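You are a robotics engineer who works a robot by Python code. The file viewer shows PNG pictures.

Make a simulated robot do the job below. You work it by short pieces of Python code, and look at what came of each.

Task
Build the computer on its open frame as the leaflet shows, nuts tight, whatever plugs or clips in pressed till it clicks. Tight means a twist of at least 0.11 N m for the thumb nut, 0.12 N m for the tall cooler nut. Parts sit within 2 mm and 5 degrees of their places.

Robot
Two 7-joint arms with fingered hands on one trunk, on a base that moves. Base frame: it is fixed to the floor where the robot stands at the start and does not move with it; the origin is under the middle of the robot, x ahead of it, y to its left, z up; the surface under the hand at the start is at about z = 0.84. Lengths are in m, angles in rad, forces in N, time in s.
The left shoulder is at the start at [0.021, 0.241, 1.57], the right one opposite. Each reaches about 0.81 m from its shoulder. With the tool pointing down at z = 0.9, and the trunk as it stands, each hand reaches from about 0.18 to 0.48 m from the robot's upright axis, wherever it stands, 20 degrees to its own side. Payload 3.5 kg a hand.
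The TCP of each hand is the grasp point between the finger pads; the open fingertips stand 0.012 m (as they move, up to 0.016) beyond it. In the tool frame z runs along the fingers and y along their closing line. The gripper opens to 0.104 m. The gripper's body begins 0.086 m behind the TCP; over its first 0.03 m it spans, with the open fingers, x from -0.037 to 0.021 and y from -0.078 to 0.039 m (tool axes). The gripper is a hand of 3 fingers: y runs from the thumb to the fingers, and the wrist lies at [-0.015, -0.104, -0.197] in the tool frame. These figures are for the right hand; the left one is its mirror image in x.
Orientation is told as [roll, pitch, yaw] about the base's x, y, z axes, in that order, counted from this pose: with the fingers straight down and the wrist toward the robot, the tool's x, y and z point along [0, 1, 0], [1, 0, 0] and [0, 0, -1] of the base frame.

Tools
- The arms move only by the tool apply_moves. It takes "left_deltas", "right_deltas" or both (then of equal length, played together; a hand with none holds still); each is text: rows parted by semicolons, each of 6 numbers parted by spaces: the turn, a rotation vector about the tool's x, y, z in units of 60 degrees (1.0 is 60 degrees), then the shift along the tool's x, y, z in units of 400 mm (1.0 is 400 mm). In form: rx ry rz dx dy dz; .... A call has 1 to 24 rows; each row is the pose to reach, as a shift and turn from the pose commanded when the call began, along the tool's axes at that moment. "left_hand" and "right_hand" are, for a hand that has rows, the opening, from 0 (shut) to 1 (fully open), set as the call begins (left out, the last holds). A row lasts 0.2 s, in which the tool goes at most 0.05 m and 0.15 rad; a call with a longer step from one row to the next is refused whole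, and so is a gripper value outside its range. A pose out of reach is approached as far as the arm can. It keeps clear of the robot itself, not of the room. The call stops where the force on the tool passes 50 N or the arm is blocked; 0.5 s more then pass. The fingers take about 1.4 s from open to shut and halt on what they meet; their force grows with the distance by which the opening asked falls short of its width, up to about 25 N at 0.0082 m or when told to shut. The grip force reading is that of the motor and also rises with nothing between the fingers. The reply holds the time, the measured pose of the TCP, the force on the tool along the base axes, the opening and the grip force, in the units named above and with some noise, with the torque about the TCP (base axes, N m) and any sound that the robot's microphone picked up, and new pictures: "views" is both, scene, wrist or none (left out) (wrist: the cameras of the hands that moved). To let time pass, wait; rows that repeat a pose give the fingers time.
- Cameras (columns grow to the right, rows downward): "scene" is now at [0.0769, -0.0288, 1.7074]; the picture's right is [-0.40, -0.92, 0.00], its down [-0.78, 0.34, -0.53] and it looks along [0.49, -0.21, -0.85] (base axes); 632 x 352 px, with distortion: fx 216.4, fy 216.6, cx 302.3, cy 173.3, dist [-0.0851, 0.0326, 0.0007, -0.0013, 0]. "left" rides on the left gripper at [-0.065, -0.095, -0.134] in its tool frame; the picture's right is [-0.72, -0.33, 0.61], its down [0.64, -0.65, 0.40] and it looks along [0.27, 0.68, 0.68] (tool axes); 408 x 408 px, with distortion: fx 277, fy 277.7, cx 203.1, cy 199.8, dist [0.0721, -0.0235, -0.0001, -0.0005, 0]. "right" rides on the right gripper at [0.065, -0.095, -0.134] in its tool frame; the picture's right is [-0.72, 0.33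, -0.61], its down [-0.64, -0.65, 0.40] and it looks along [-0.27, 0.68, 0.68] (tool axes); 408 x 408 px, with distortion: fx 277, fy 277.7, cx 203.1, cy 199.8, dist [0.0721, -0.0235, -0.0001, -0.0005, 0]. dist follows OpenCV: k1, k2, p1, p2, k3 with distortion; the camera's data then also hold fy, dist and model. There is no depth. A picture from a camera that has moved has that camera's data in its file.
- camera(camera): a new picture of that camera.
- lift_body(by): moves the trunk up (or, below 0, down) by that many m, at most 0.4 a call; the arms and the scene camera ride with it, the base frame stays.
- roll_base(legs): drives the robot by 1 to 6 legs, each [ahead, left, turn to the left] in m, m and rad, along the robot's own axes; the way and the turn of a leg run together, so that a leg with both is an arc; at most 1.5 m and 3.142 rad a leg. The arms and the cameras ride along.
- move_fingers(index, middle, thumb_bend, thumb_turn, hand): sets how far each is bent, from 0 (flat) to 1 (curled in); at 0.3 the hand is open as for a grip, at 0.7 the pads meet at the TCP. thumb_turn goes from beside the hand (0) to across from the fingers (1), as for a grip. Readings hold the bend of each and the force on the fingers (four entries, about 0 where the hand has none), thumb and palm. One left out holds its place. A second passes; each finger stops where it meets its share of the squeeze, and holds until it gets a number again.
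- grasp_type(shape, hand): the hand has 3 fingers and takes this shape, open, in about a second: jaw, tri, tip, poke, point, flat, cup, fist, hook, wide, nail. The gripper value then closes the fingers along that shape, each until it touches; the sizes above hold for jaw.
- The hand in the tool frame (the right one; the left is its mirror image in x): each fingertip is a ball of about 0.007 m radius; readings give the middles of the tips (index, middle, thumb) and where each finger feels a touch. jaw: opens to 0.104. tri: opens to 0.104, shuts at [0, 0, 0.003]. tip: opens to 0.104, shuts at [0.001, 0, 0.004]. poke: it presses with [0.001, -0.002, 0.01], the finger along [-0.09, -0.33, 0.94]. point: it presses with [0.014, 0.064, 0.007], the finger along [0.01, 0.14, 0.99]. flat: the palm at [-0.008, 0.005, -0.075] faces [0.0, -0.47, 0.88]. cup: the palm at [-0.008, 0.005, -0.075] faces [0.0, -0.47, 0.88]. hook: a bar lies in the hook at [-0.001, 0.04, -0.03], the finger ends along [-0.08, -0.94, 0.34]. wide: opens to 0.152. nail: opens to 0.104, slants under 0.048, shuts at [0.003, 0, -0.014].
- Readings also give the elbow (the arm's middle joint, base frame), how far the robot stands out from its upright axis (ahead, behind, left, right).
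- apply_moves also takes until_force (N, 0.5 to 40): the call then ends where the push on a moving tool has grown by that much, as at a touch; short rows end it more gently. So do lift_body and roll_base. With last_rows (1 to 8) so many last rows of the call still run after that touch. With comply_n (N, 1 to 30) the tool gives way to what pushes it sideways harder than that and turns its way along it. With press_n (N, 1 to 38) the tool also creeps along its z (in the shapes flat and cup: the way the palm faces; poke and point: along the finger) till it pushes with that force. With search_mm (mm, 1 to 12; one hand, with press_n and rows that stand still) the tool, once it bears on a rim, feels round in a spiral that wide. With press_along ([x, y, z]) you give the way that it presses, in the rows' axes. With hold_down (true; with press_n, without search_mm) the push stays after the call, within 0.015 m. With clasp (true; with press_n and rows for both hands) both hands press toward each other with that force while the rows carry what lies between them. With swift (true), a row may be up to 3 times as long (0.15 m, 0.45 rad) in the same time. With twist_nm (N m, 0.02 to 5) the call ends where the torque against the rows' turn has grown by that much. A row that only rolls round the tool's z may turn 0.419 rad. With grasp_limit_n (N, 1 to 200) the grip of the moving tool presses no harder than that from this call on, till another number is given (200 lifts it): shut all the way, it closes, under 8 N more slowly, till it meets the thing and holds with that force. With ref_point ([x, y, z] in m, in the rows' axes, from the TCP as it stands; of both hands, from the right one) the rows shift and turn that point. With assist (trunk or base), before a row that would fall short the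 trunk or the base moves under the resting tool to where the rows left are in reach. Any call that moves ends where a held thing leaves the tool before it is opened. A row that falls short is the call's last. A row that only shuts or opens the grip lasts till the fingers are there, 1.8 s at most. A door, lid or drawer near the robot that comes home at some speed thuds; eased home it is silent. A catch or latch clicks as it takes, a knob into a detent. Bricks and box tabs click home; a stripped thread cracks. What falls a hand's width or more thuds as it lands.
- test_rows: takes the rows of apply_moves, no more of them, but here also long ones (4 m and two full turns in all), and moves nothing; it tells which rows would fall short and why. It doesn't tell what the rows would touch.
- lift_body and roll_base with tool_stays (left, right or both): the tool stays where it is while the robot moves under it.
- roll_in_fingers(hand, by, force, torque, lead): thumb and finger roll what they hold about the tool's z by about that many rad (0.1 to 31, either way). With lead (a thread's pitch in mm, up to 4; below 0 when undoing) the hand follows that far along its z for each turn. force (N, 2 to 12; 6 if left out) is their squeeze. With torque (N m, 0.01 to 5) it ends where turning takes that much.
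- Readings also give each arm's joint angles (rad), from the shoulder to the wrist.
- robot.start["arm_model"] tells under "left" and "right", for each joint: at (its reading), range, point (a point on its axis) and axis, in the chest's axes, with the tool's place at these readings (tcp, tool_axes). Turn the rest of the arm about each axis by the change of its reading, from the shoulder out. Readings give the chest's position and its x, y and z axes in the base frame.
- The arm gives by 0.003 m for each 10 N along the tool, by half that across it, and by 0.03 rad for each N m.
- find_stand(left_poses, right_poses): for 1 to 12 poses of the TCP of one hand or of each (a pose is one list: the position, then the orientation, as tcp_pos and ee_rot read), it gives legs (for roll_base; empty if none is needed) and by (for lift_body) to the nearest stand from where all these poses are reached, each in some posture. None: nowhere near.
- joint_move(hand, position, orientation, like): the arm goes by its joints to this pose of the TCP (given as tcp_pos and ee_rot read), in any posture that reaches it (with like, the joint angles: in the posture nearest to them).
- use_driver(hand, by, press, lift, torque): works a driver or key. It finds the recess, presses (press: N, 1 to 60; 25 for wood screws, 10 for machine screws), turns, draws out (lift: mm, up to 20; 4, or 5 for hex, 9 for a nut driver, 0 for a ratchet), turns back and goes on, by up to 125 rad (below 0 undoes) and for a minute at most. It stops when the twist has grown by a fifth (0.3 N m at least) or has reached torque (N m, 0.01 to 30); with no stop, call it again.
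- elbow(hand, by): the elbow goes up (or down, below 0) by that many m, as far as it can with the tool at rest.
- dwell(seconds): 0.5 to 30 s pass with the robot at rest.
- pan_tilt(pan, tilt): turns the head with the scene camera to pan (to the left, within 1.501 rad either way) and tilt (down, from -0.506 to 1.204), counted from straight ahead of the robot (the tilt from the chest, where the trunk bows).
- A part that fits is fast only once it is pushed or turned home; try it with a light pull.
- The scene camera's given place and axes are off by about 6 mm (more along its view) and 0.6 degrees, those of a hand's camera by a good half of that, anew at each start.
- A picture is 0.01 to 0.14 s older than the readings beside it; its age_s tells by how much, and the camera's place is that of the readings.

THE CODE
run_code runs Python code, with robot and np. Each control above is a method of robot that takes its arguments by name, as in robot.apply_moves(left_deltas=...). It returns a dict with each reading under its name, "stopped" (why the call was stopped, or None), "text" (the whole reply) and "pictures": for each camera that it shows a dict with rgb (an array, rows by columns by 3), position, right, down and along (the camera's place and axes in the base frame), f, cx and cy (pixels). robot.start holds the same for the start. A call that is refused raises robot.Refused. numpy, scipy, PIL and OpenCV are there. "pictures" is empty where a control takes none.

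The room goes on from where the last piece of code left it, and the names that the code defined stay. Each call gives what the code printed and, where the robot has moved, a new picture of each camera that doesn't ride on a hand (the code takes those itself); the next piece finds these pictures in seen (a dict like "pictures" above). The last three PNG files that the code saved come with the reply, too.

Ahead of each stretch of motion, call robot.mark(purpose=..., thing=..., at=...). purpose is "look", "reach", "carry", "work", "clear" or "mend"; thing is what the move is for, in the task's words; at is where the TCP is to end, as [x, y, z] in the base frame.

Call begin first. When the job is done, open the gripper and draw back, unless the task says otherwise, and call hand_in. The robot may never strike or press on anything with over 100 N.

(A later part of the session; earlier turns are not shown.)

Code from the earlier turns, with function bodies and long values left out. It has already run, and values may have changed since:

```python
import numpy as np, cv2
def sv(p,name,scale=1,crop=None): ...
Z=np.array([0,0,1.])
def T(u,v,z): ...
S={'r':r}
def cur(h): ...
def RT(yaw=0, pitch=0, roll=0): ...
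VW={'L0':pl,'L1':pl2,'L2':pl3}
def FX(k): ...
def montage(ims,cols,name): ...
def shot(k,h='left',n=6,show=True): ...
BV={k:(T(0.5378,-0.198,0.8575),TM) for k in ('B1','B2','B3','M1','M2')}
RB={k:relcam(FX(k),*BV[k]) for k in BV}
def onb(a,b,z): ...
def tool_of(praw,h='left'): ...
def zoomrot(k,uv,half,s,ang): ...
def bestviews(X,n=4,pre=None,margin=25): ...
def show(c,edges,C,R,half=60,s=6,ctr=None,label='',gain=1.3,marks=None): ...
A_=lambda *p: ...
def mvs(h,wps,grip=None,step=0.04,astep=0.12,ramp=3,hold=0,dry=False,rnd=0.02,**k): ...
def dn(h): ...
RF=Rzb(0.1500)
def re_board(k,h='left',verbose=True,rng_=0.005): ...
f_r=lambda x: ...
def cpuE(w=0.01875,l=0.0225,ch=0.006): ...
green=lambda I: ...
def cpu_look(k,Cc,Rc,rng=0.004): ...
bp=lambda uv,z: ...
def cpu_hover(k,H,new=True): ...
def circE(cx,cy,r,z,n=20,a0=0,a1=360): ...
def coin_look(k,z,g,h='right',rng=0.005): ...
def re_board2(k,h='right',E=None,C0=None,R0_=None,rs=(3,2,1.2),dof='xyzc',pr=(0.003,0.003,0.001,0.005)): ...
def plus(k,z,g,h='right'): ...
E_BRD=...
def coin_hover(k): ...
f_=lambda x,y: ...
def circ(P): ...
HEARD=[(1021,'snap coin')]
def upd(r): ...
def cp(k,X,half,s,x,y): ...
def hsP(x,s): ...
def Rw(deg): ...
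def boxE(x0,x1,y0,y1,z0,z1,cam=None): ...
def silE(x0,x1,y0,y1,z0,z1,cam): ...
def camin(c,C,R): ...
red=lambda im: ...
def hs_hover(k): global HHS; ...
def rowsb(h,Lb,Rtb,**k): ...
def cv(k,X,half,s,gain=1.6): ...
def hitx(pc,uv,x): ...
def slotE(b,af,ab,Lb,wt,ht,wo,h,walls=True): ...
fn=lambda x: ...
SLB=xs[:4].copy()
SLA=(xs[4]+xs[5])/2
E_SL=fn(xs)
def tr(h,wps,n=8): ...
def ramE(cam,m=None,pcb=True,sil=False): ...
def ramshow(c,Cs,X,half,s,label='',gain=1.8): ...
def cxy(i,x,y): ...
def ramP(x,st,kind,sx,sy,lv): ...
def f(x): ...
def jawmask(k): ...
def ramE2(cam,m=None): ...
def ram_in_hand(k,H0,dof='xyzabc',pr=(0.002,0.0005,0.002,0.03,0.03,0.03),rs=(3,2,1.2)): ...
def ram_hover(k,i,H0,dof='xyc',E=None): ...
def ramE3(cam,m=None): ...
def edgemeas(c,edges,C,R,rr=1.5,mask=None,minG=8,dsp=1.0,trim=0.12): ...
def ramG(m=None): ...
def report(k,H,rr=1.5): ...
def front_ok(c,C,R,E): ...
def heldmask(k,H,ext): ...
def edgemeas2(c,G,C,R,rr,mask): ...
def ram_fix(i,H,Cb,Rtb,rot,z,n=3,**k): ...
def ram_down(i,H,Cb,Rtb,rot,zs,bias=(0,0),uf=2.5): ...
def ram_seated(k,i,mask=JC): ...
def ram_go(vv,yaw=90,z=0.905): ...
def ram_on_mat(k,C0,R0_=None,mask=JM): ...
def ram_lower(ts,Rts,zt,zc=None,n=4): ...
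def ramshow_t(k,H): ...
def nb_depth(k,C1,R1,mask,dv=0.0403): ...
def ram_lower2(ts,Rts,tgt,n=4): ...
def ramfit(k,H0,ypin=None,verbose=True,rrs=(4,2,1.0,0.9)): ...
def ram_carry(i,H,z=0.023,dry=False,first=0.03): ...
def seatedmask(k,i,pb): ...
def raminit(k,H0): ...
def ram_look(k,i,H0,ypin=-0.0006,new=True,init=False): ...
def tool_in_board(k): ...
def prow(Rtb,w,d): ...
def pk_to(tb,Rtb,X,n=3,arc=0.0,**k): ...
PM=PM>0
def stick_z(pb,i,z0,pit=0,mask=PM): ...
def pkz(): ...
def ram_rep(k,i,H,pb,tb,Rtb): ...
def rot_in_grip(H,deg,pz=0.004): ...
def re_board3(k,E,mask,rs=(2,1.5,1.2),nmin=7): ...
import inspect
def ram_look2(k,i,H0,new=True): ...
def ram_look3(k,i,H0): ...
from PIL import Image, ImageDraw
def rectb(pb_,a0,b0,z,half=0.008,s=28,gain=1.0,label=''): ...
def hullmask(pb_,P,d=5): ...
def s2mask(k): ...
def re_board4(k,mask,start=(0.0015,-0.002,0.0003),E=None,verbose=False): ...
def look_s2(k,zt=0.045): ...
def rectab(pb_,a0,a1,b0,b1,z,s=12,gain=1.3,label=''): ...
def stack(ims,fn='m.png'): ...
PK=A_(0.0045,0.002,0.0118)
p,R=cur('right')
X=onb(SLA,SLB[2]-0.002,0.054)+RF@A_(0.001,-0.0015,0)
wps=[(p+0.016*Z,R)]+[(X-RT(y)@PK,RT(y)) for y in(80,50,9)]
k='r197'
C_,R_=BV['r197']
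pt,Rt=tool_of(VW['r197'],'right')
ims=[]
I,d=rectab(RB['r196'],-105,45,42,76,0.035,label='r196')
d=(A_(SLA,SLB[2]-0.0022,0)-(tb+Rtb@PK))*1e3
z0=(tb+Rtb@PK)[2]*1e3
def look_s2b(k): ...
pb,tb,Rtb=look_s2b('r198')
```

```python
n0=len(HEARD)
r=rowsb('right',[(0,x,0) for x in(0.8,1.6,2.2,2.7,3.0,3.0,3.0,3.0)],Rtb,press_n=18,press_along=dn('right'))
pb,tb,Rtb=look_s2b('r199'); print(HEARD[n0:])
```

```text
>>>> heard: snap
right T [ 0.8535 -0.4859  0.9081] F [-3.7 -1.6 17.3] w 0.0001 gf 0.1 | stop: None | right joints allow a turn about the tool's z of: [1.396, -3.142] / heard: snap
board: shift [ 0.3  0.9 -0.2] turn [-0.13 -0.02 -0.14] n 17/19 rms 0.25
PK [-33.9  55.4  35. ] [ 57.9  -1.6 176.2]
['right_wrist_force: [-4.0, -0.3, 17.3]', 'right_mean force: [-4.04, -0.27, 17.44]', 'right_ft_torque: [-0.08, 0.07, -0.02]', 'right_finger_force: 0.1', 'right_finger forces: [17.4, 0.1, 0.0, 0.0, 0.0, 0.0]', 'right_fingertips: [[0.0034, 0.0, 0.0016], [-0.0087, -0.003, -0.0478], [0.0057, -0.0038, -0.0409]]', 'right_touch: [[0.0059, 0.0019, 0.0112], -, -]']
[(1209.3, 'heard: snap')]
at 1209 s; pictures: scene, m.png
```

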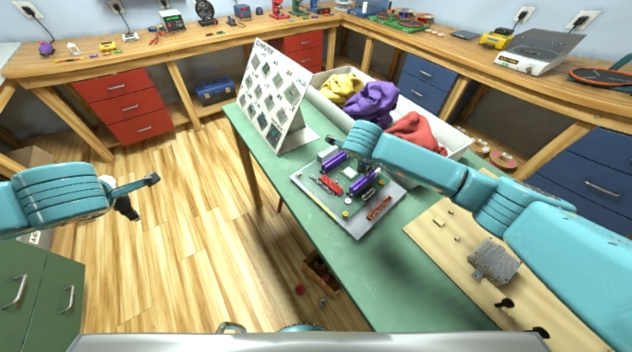

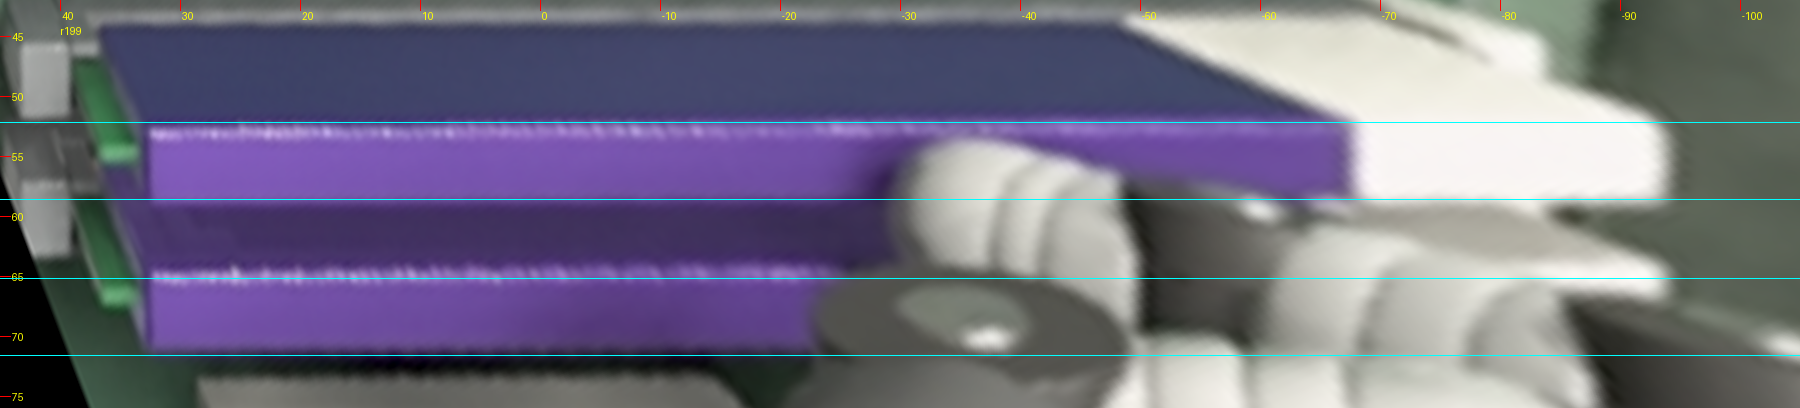

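```python
FILLED=[0,1,2,3]
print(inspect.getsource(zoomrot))
print([k for k in VW if not k.startswith('r')])
ims=[zoomrot('R4',(342,160),90,10,-33),zoomrot('R3',(345,165),90,10,-33)]
print(type(ims[0]), ims[0].size if ims[0] is not None else None)
if ims[0] is not None:
    ims[0].save('m.png'); ims[1].save('l.png')
```

```text
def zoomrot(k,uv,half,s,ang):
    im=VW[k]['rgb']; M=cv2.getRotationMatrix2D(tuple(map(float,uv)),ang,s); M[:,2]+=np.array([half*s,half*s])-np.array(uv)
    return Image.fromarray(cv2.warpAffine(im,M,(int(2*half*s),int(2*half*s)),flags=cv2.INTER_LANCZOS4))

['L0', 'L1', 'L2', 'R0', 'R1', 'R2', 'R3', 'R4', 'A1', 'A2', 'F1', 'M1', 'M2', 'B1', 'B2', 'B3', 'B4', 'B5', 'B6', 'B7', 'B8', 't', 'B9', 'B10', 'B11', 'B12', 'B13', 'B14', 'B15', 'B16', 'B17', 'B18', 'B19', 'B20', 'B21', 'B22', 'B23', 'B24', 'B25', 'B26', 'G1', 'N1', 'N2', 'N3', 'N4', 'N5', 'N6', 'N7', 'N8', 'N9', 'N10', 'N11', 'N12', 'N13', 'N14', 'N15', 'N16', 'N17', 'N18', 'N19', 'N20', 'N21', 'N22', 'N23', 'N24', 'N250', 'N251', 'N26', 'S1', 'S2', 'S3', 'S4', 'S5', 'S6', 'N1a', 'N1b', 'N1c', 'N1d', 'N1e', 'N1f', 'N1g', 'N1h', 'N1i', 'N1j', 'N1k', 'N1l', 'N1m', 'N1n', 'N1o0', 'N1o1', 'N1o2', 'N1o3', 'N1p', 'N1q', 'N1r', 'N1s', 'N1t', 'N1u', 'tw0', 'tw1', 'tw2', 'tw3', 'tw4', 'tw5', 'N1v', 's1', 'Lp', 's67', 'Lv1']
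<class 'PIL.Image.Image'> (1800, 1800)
at 1209 s; pictures: m.png, l.png
```

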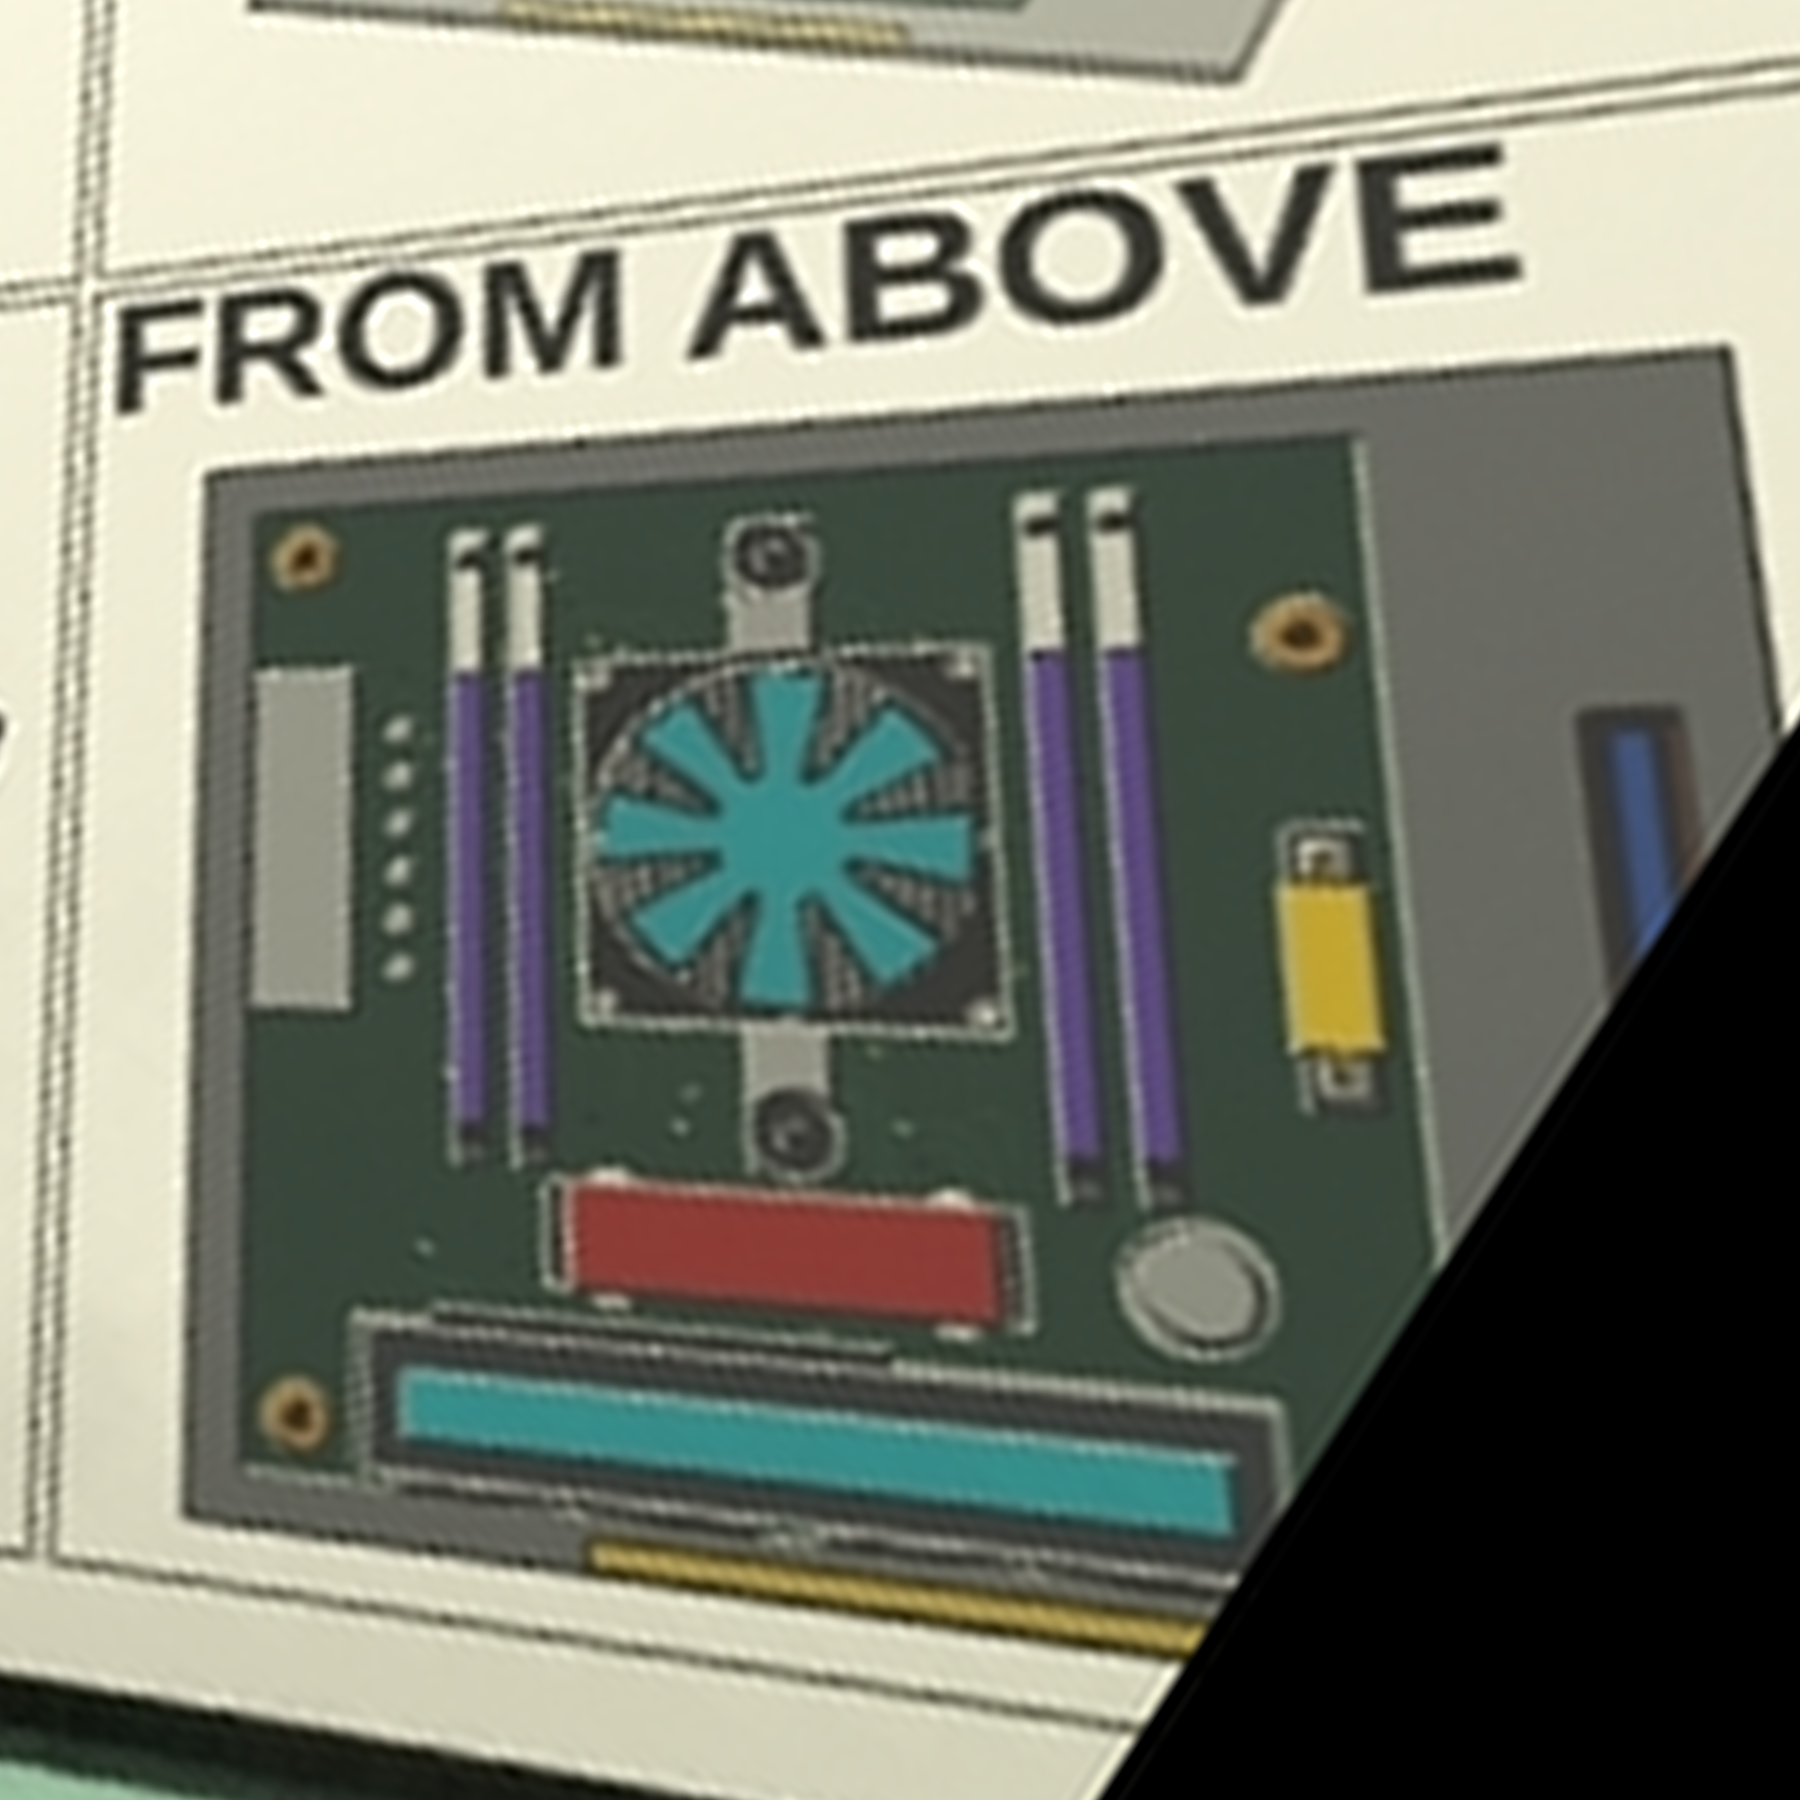

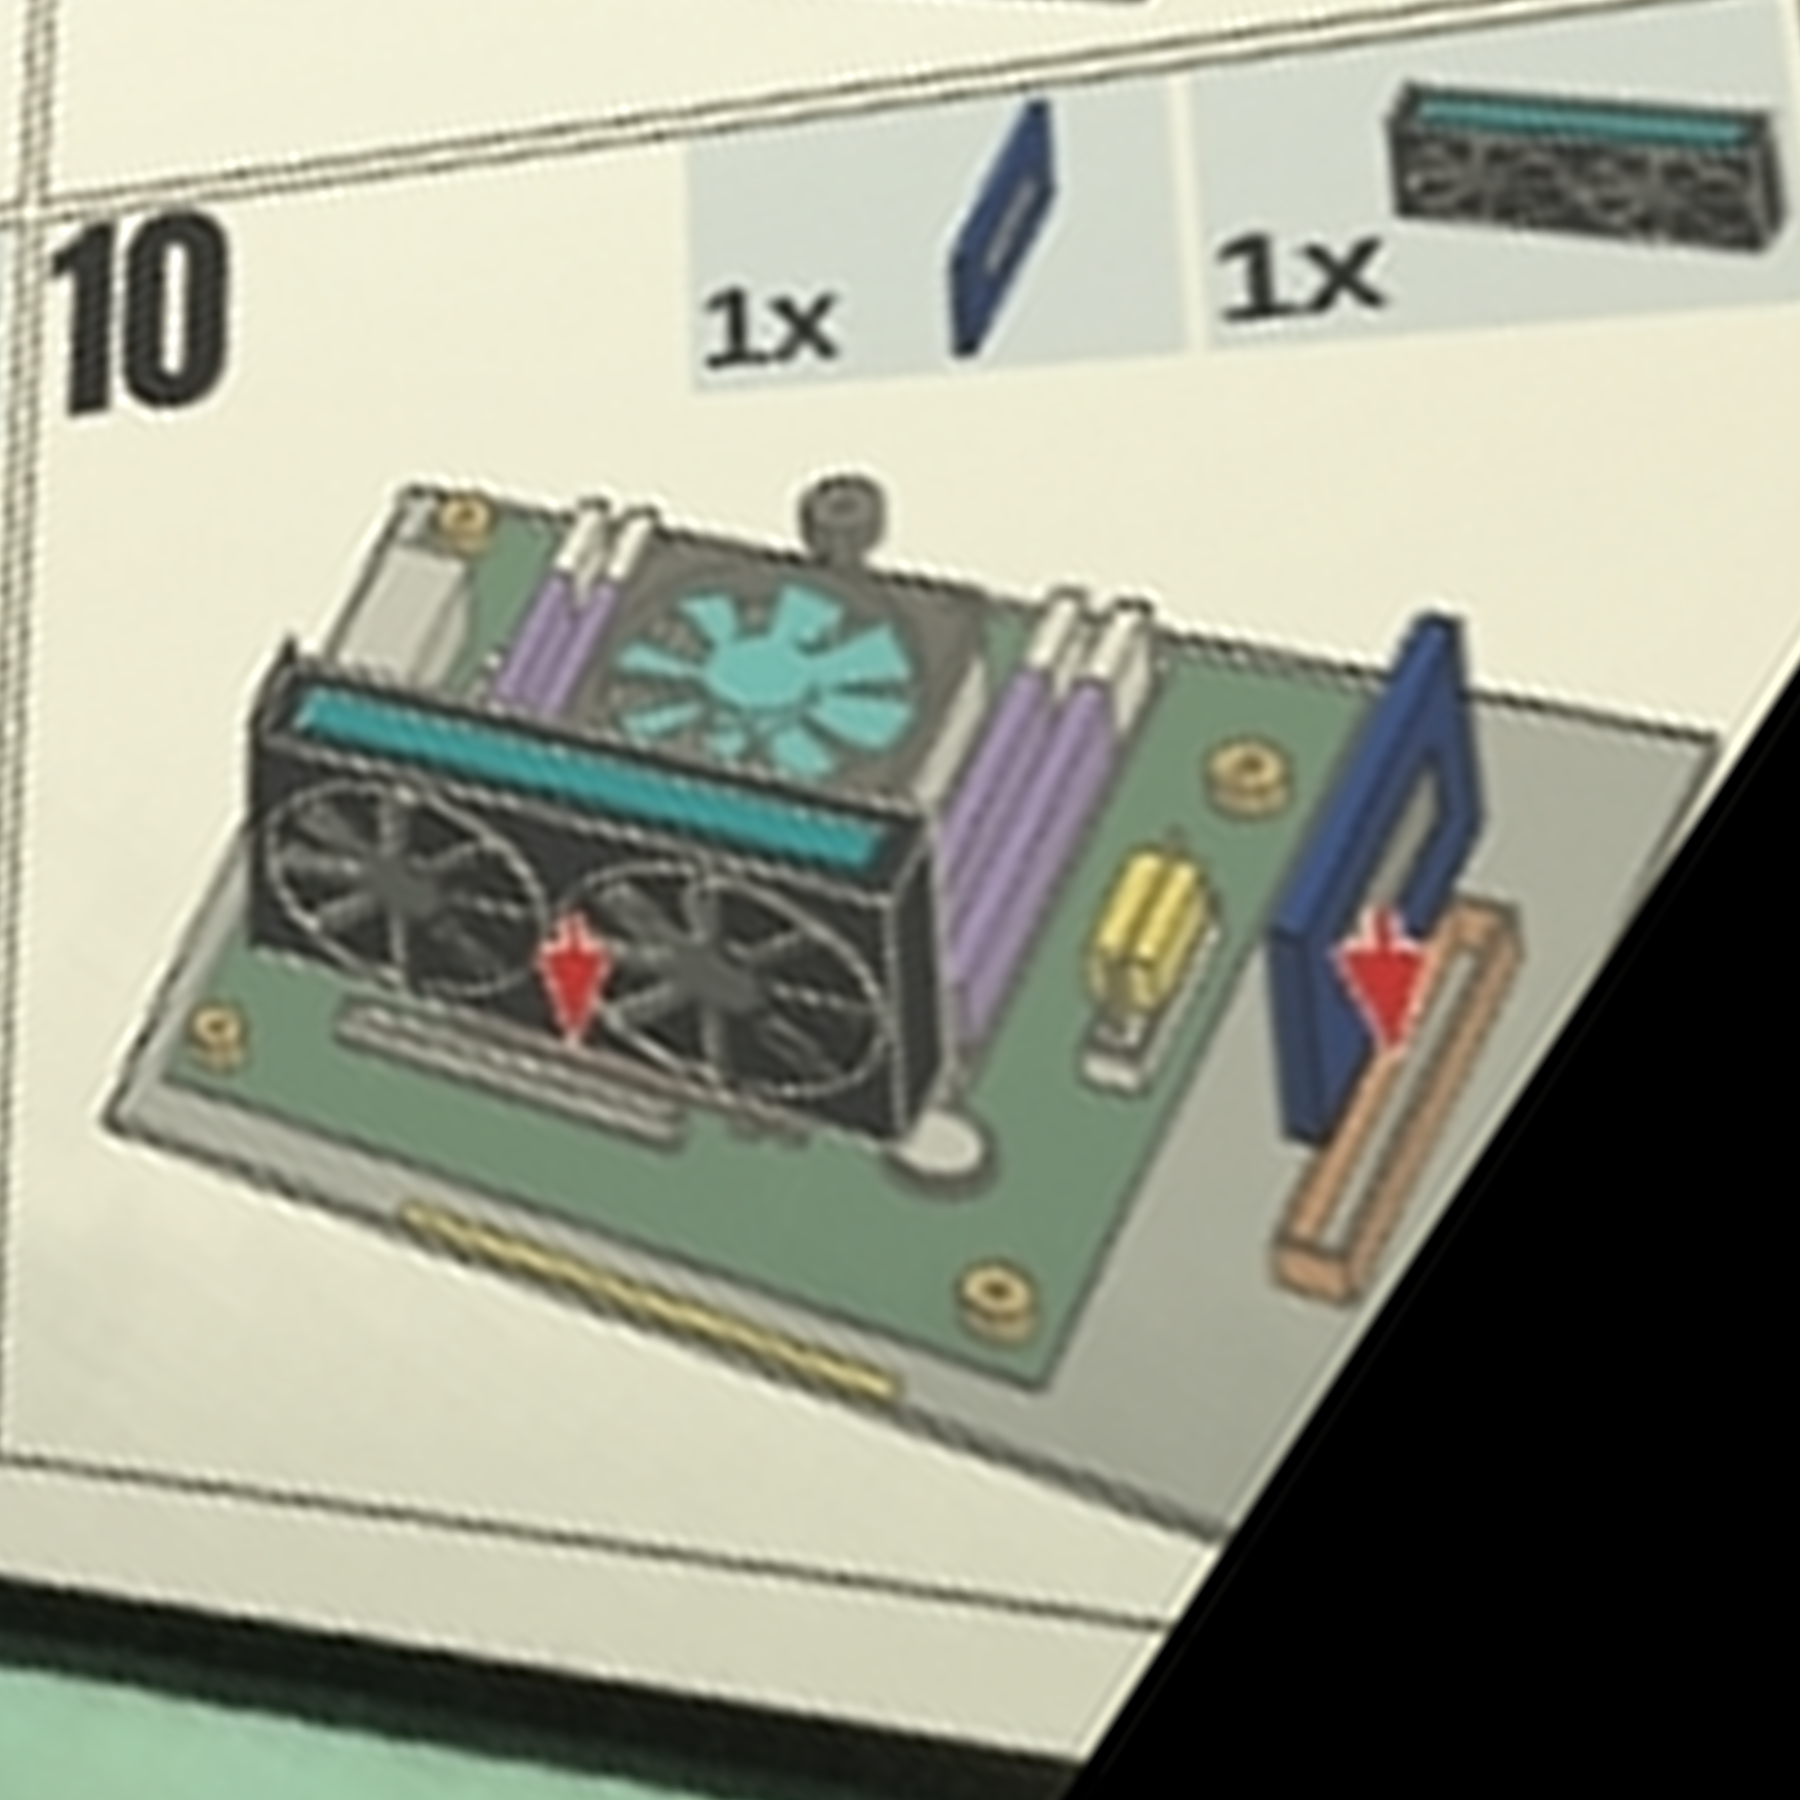

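```python
montage([Image.fromarray(VW[k]['rgb']).resize((612,612),Image.LANCZOS) for k in('R0','R1','R2','R3','L1','L2')],3,'m.png')
zoomrot('R2',(320,145),90,10,-33).resize((1300,1300)).save('l.png')
zoomrot('R0',(322,95),90,10,-33).resize((1300,1300)).save('n.png')
```

```text
at 1209 s; pictures: m.png, l.png, n.png
```

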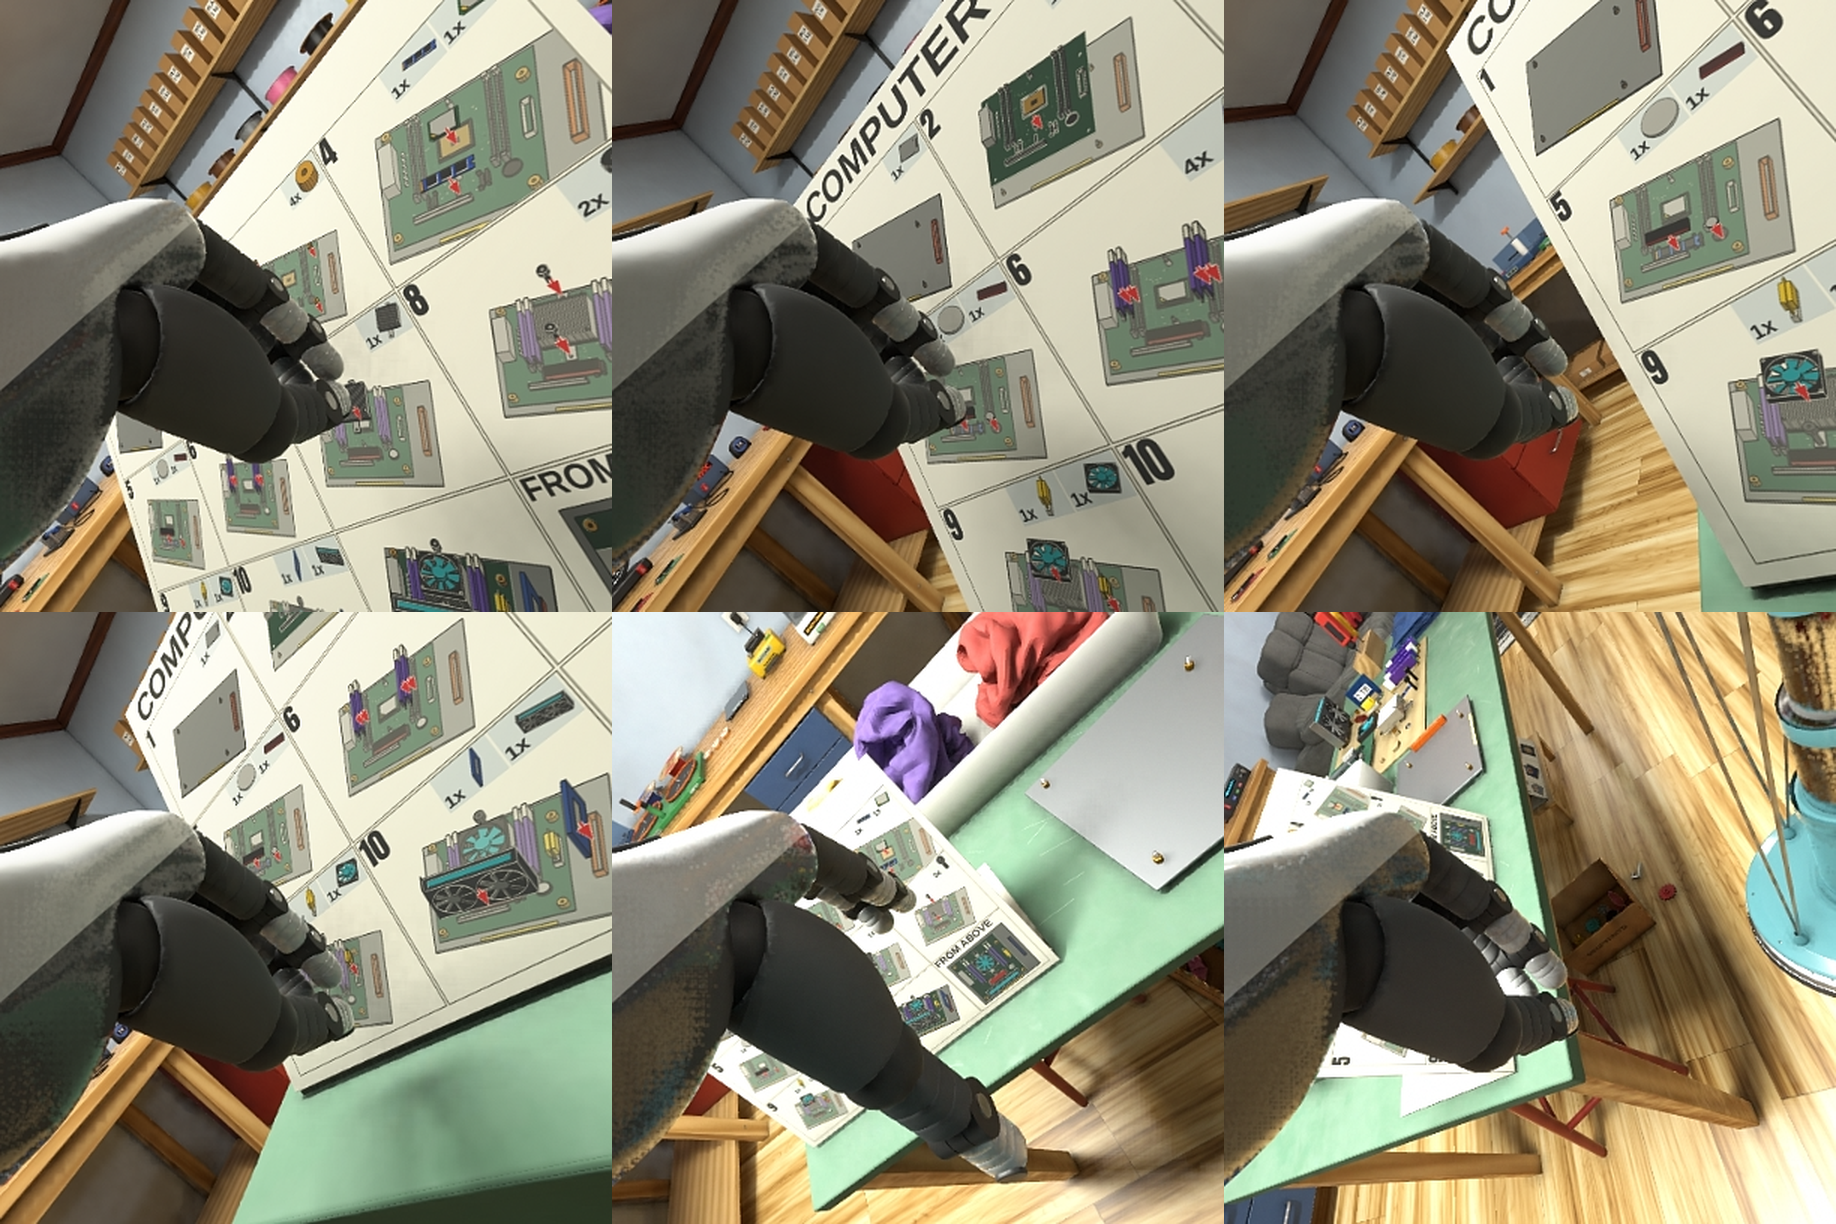

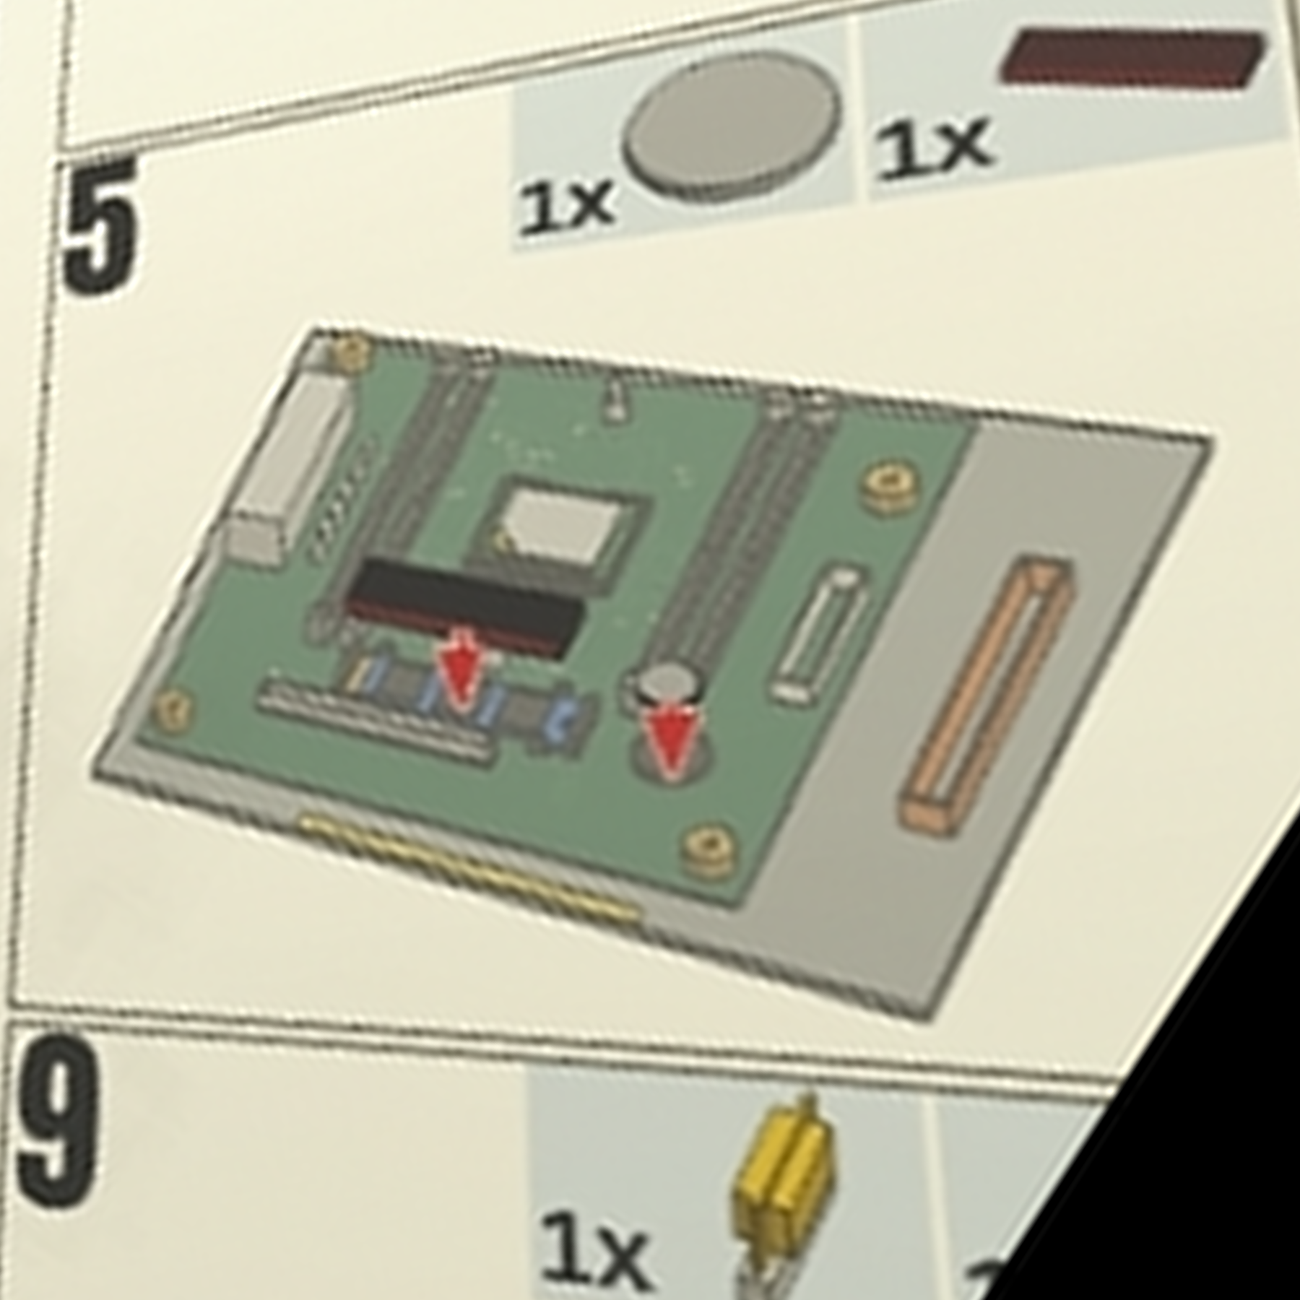

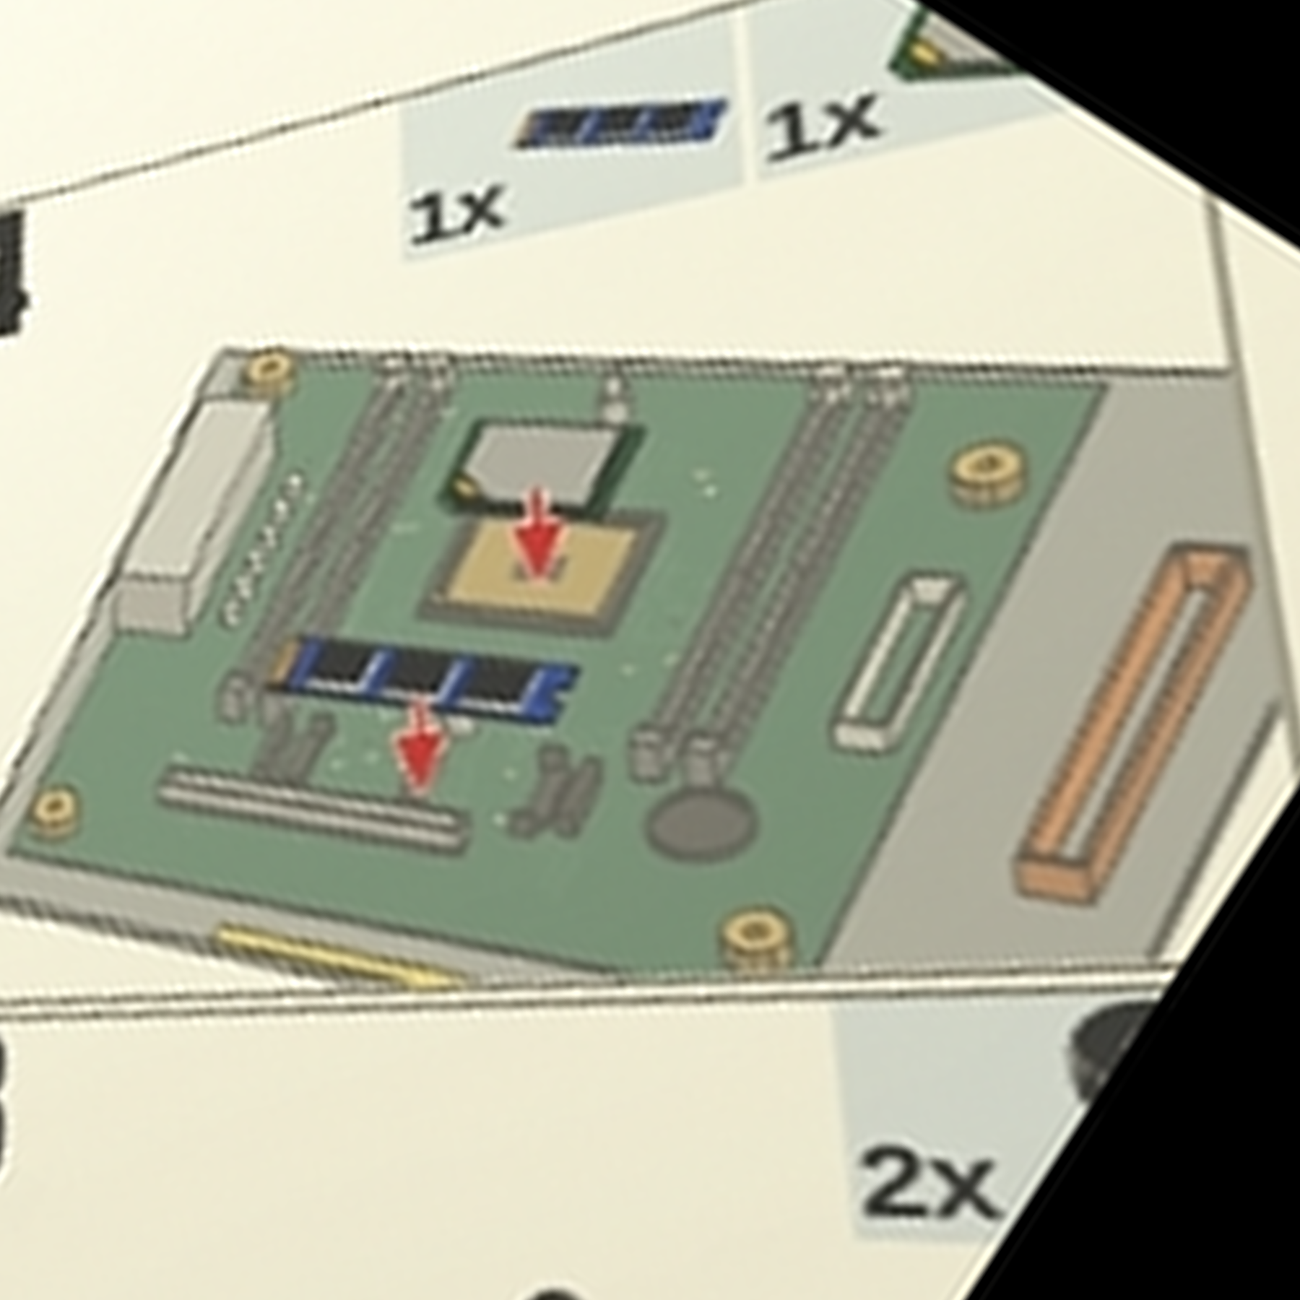

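```python
Xc=T(0.745,-0.130,0.862)
L=bestviews(Xc); print([(round(d,3),k) for d,k,uv in L[:24]])
ims=[]
for d,k,uv in L[:12]:
    half=int(277*0.075/d); ims.append(cv(k,Xc,half,max(1,int(round(250/half))),gain=1.2).resize((490,490)))
montage(ims,4,'m.png')
```

```text
[(np.float64(0.136), 'r3'), (np.float64(0.152), 'r4'), (np.float64(0.158), 'r2'), (np.float64(0.161), 'N3'), (np.float64(0.164), 'N5'), (np.float64(0.164), 'N10'), (np.float64(0.165), 'N9'), (np.float64(0.165), 'N4'), (np.float64(0.17), 'N8'), (np.float64(0.18), 'N11'), (np.float64(0.183), 'N6'), (np.float64(0.187), 'N2'), (np.float64(0.197), 'N7'), (np.float64(0.274), 'N1'), (np.float64(0.276), 'r46'), (np.float64(0.278), 'N24'), (np.float64(0.28), 'N23'), (np.float64(0.28), 'N19'), (np.float64(0.28), 'N12'), (np.float64(0.28), 'N20'), (np.float64(0.281), 'N13'), (np.float64(0.281), 'N21'), (np.float64(0.283), 'N251'), (np.float64(0.286), 'N16')]
at 1209 s; pictures: m.png
```

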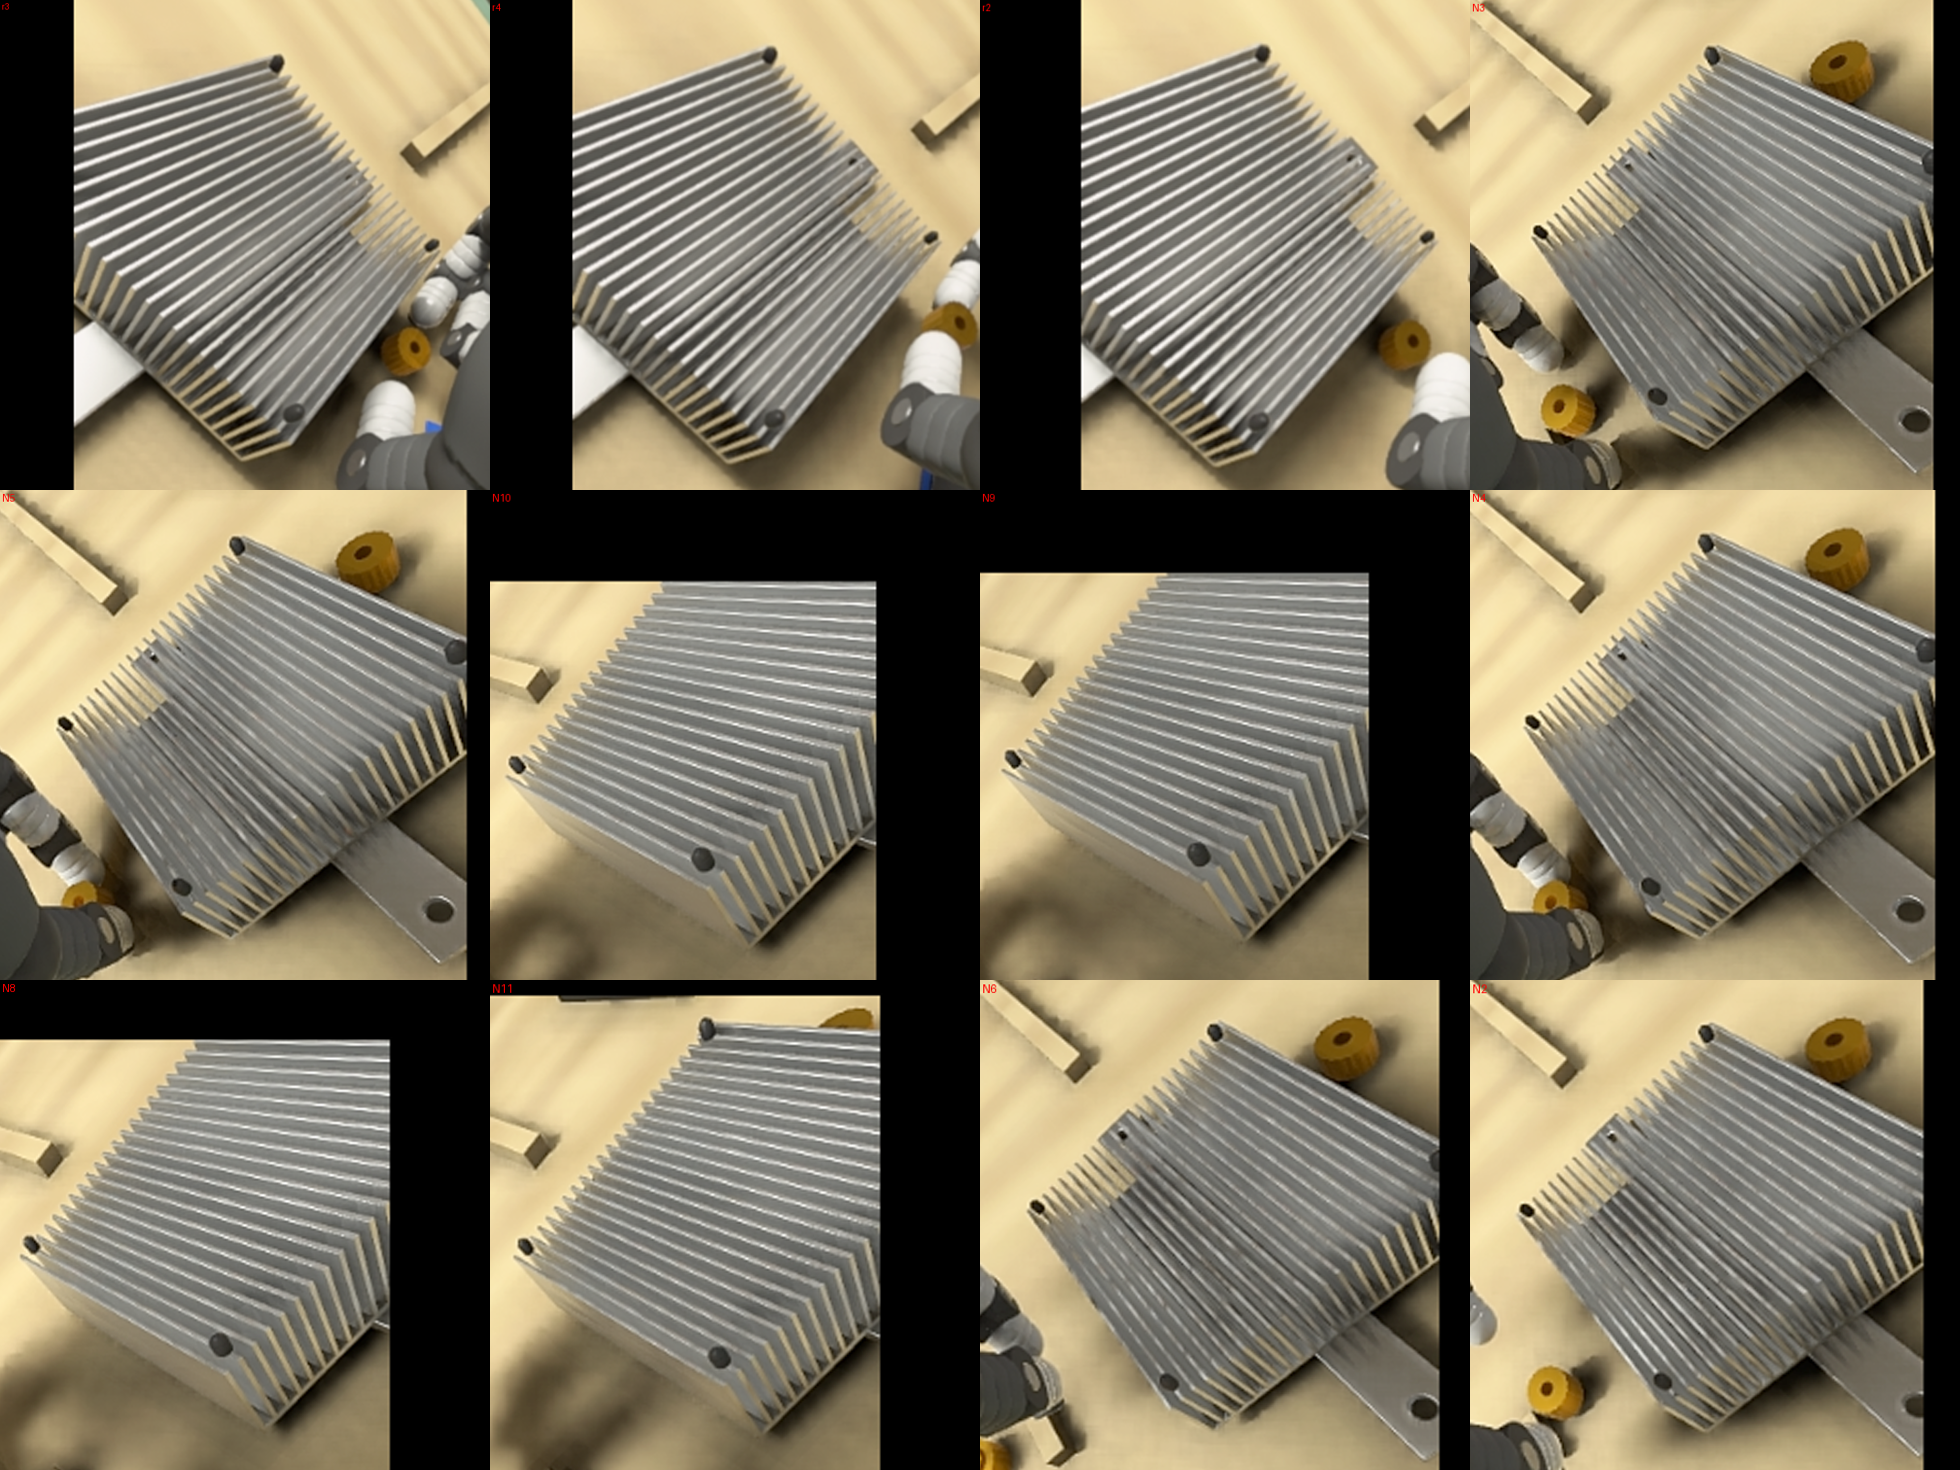

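```python
ims=[]
for k in('r143','r147','r150','r180','r135','r46','N1','r127'):
    c=FX(k); d=np.linalg.norm(c['position']-Xc); half=int(277*0.085/d); ims.append(cv(k,Xc,half,max(1,int(round(250/half))),gain=1.2).resize((490,490)))
montage(ims,4,'m.png')
```

```text
at 1209 s; pictures: m.png
```

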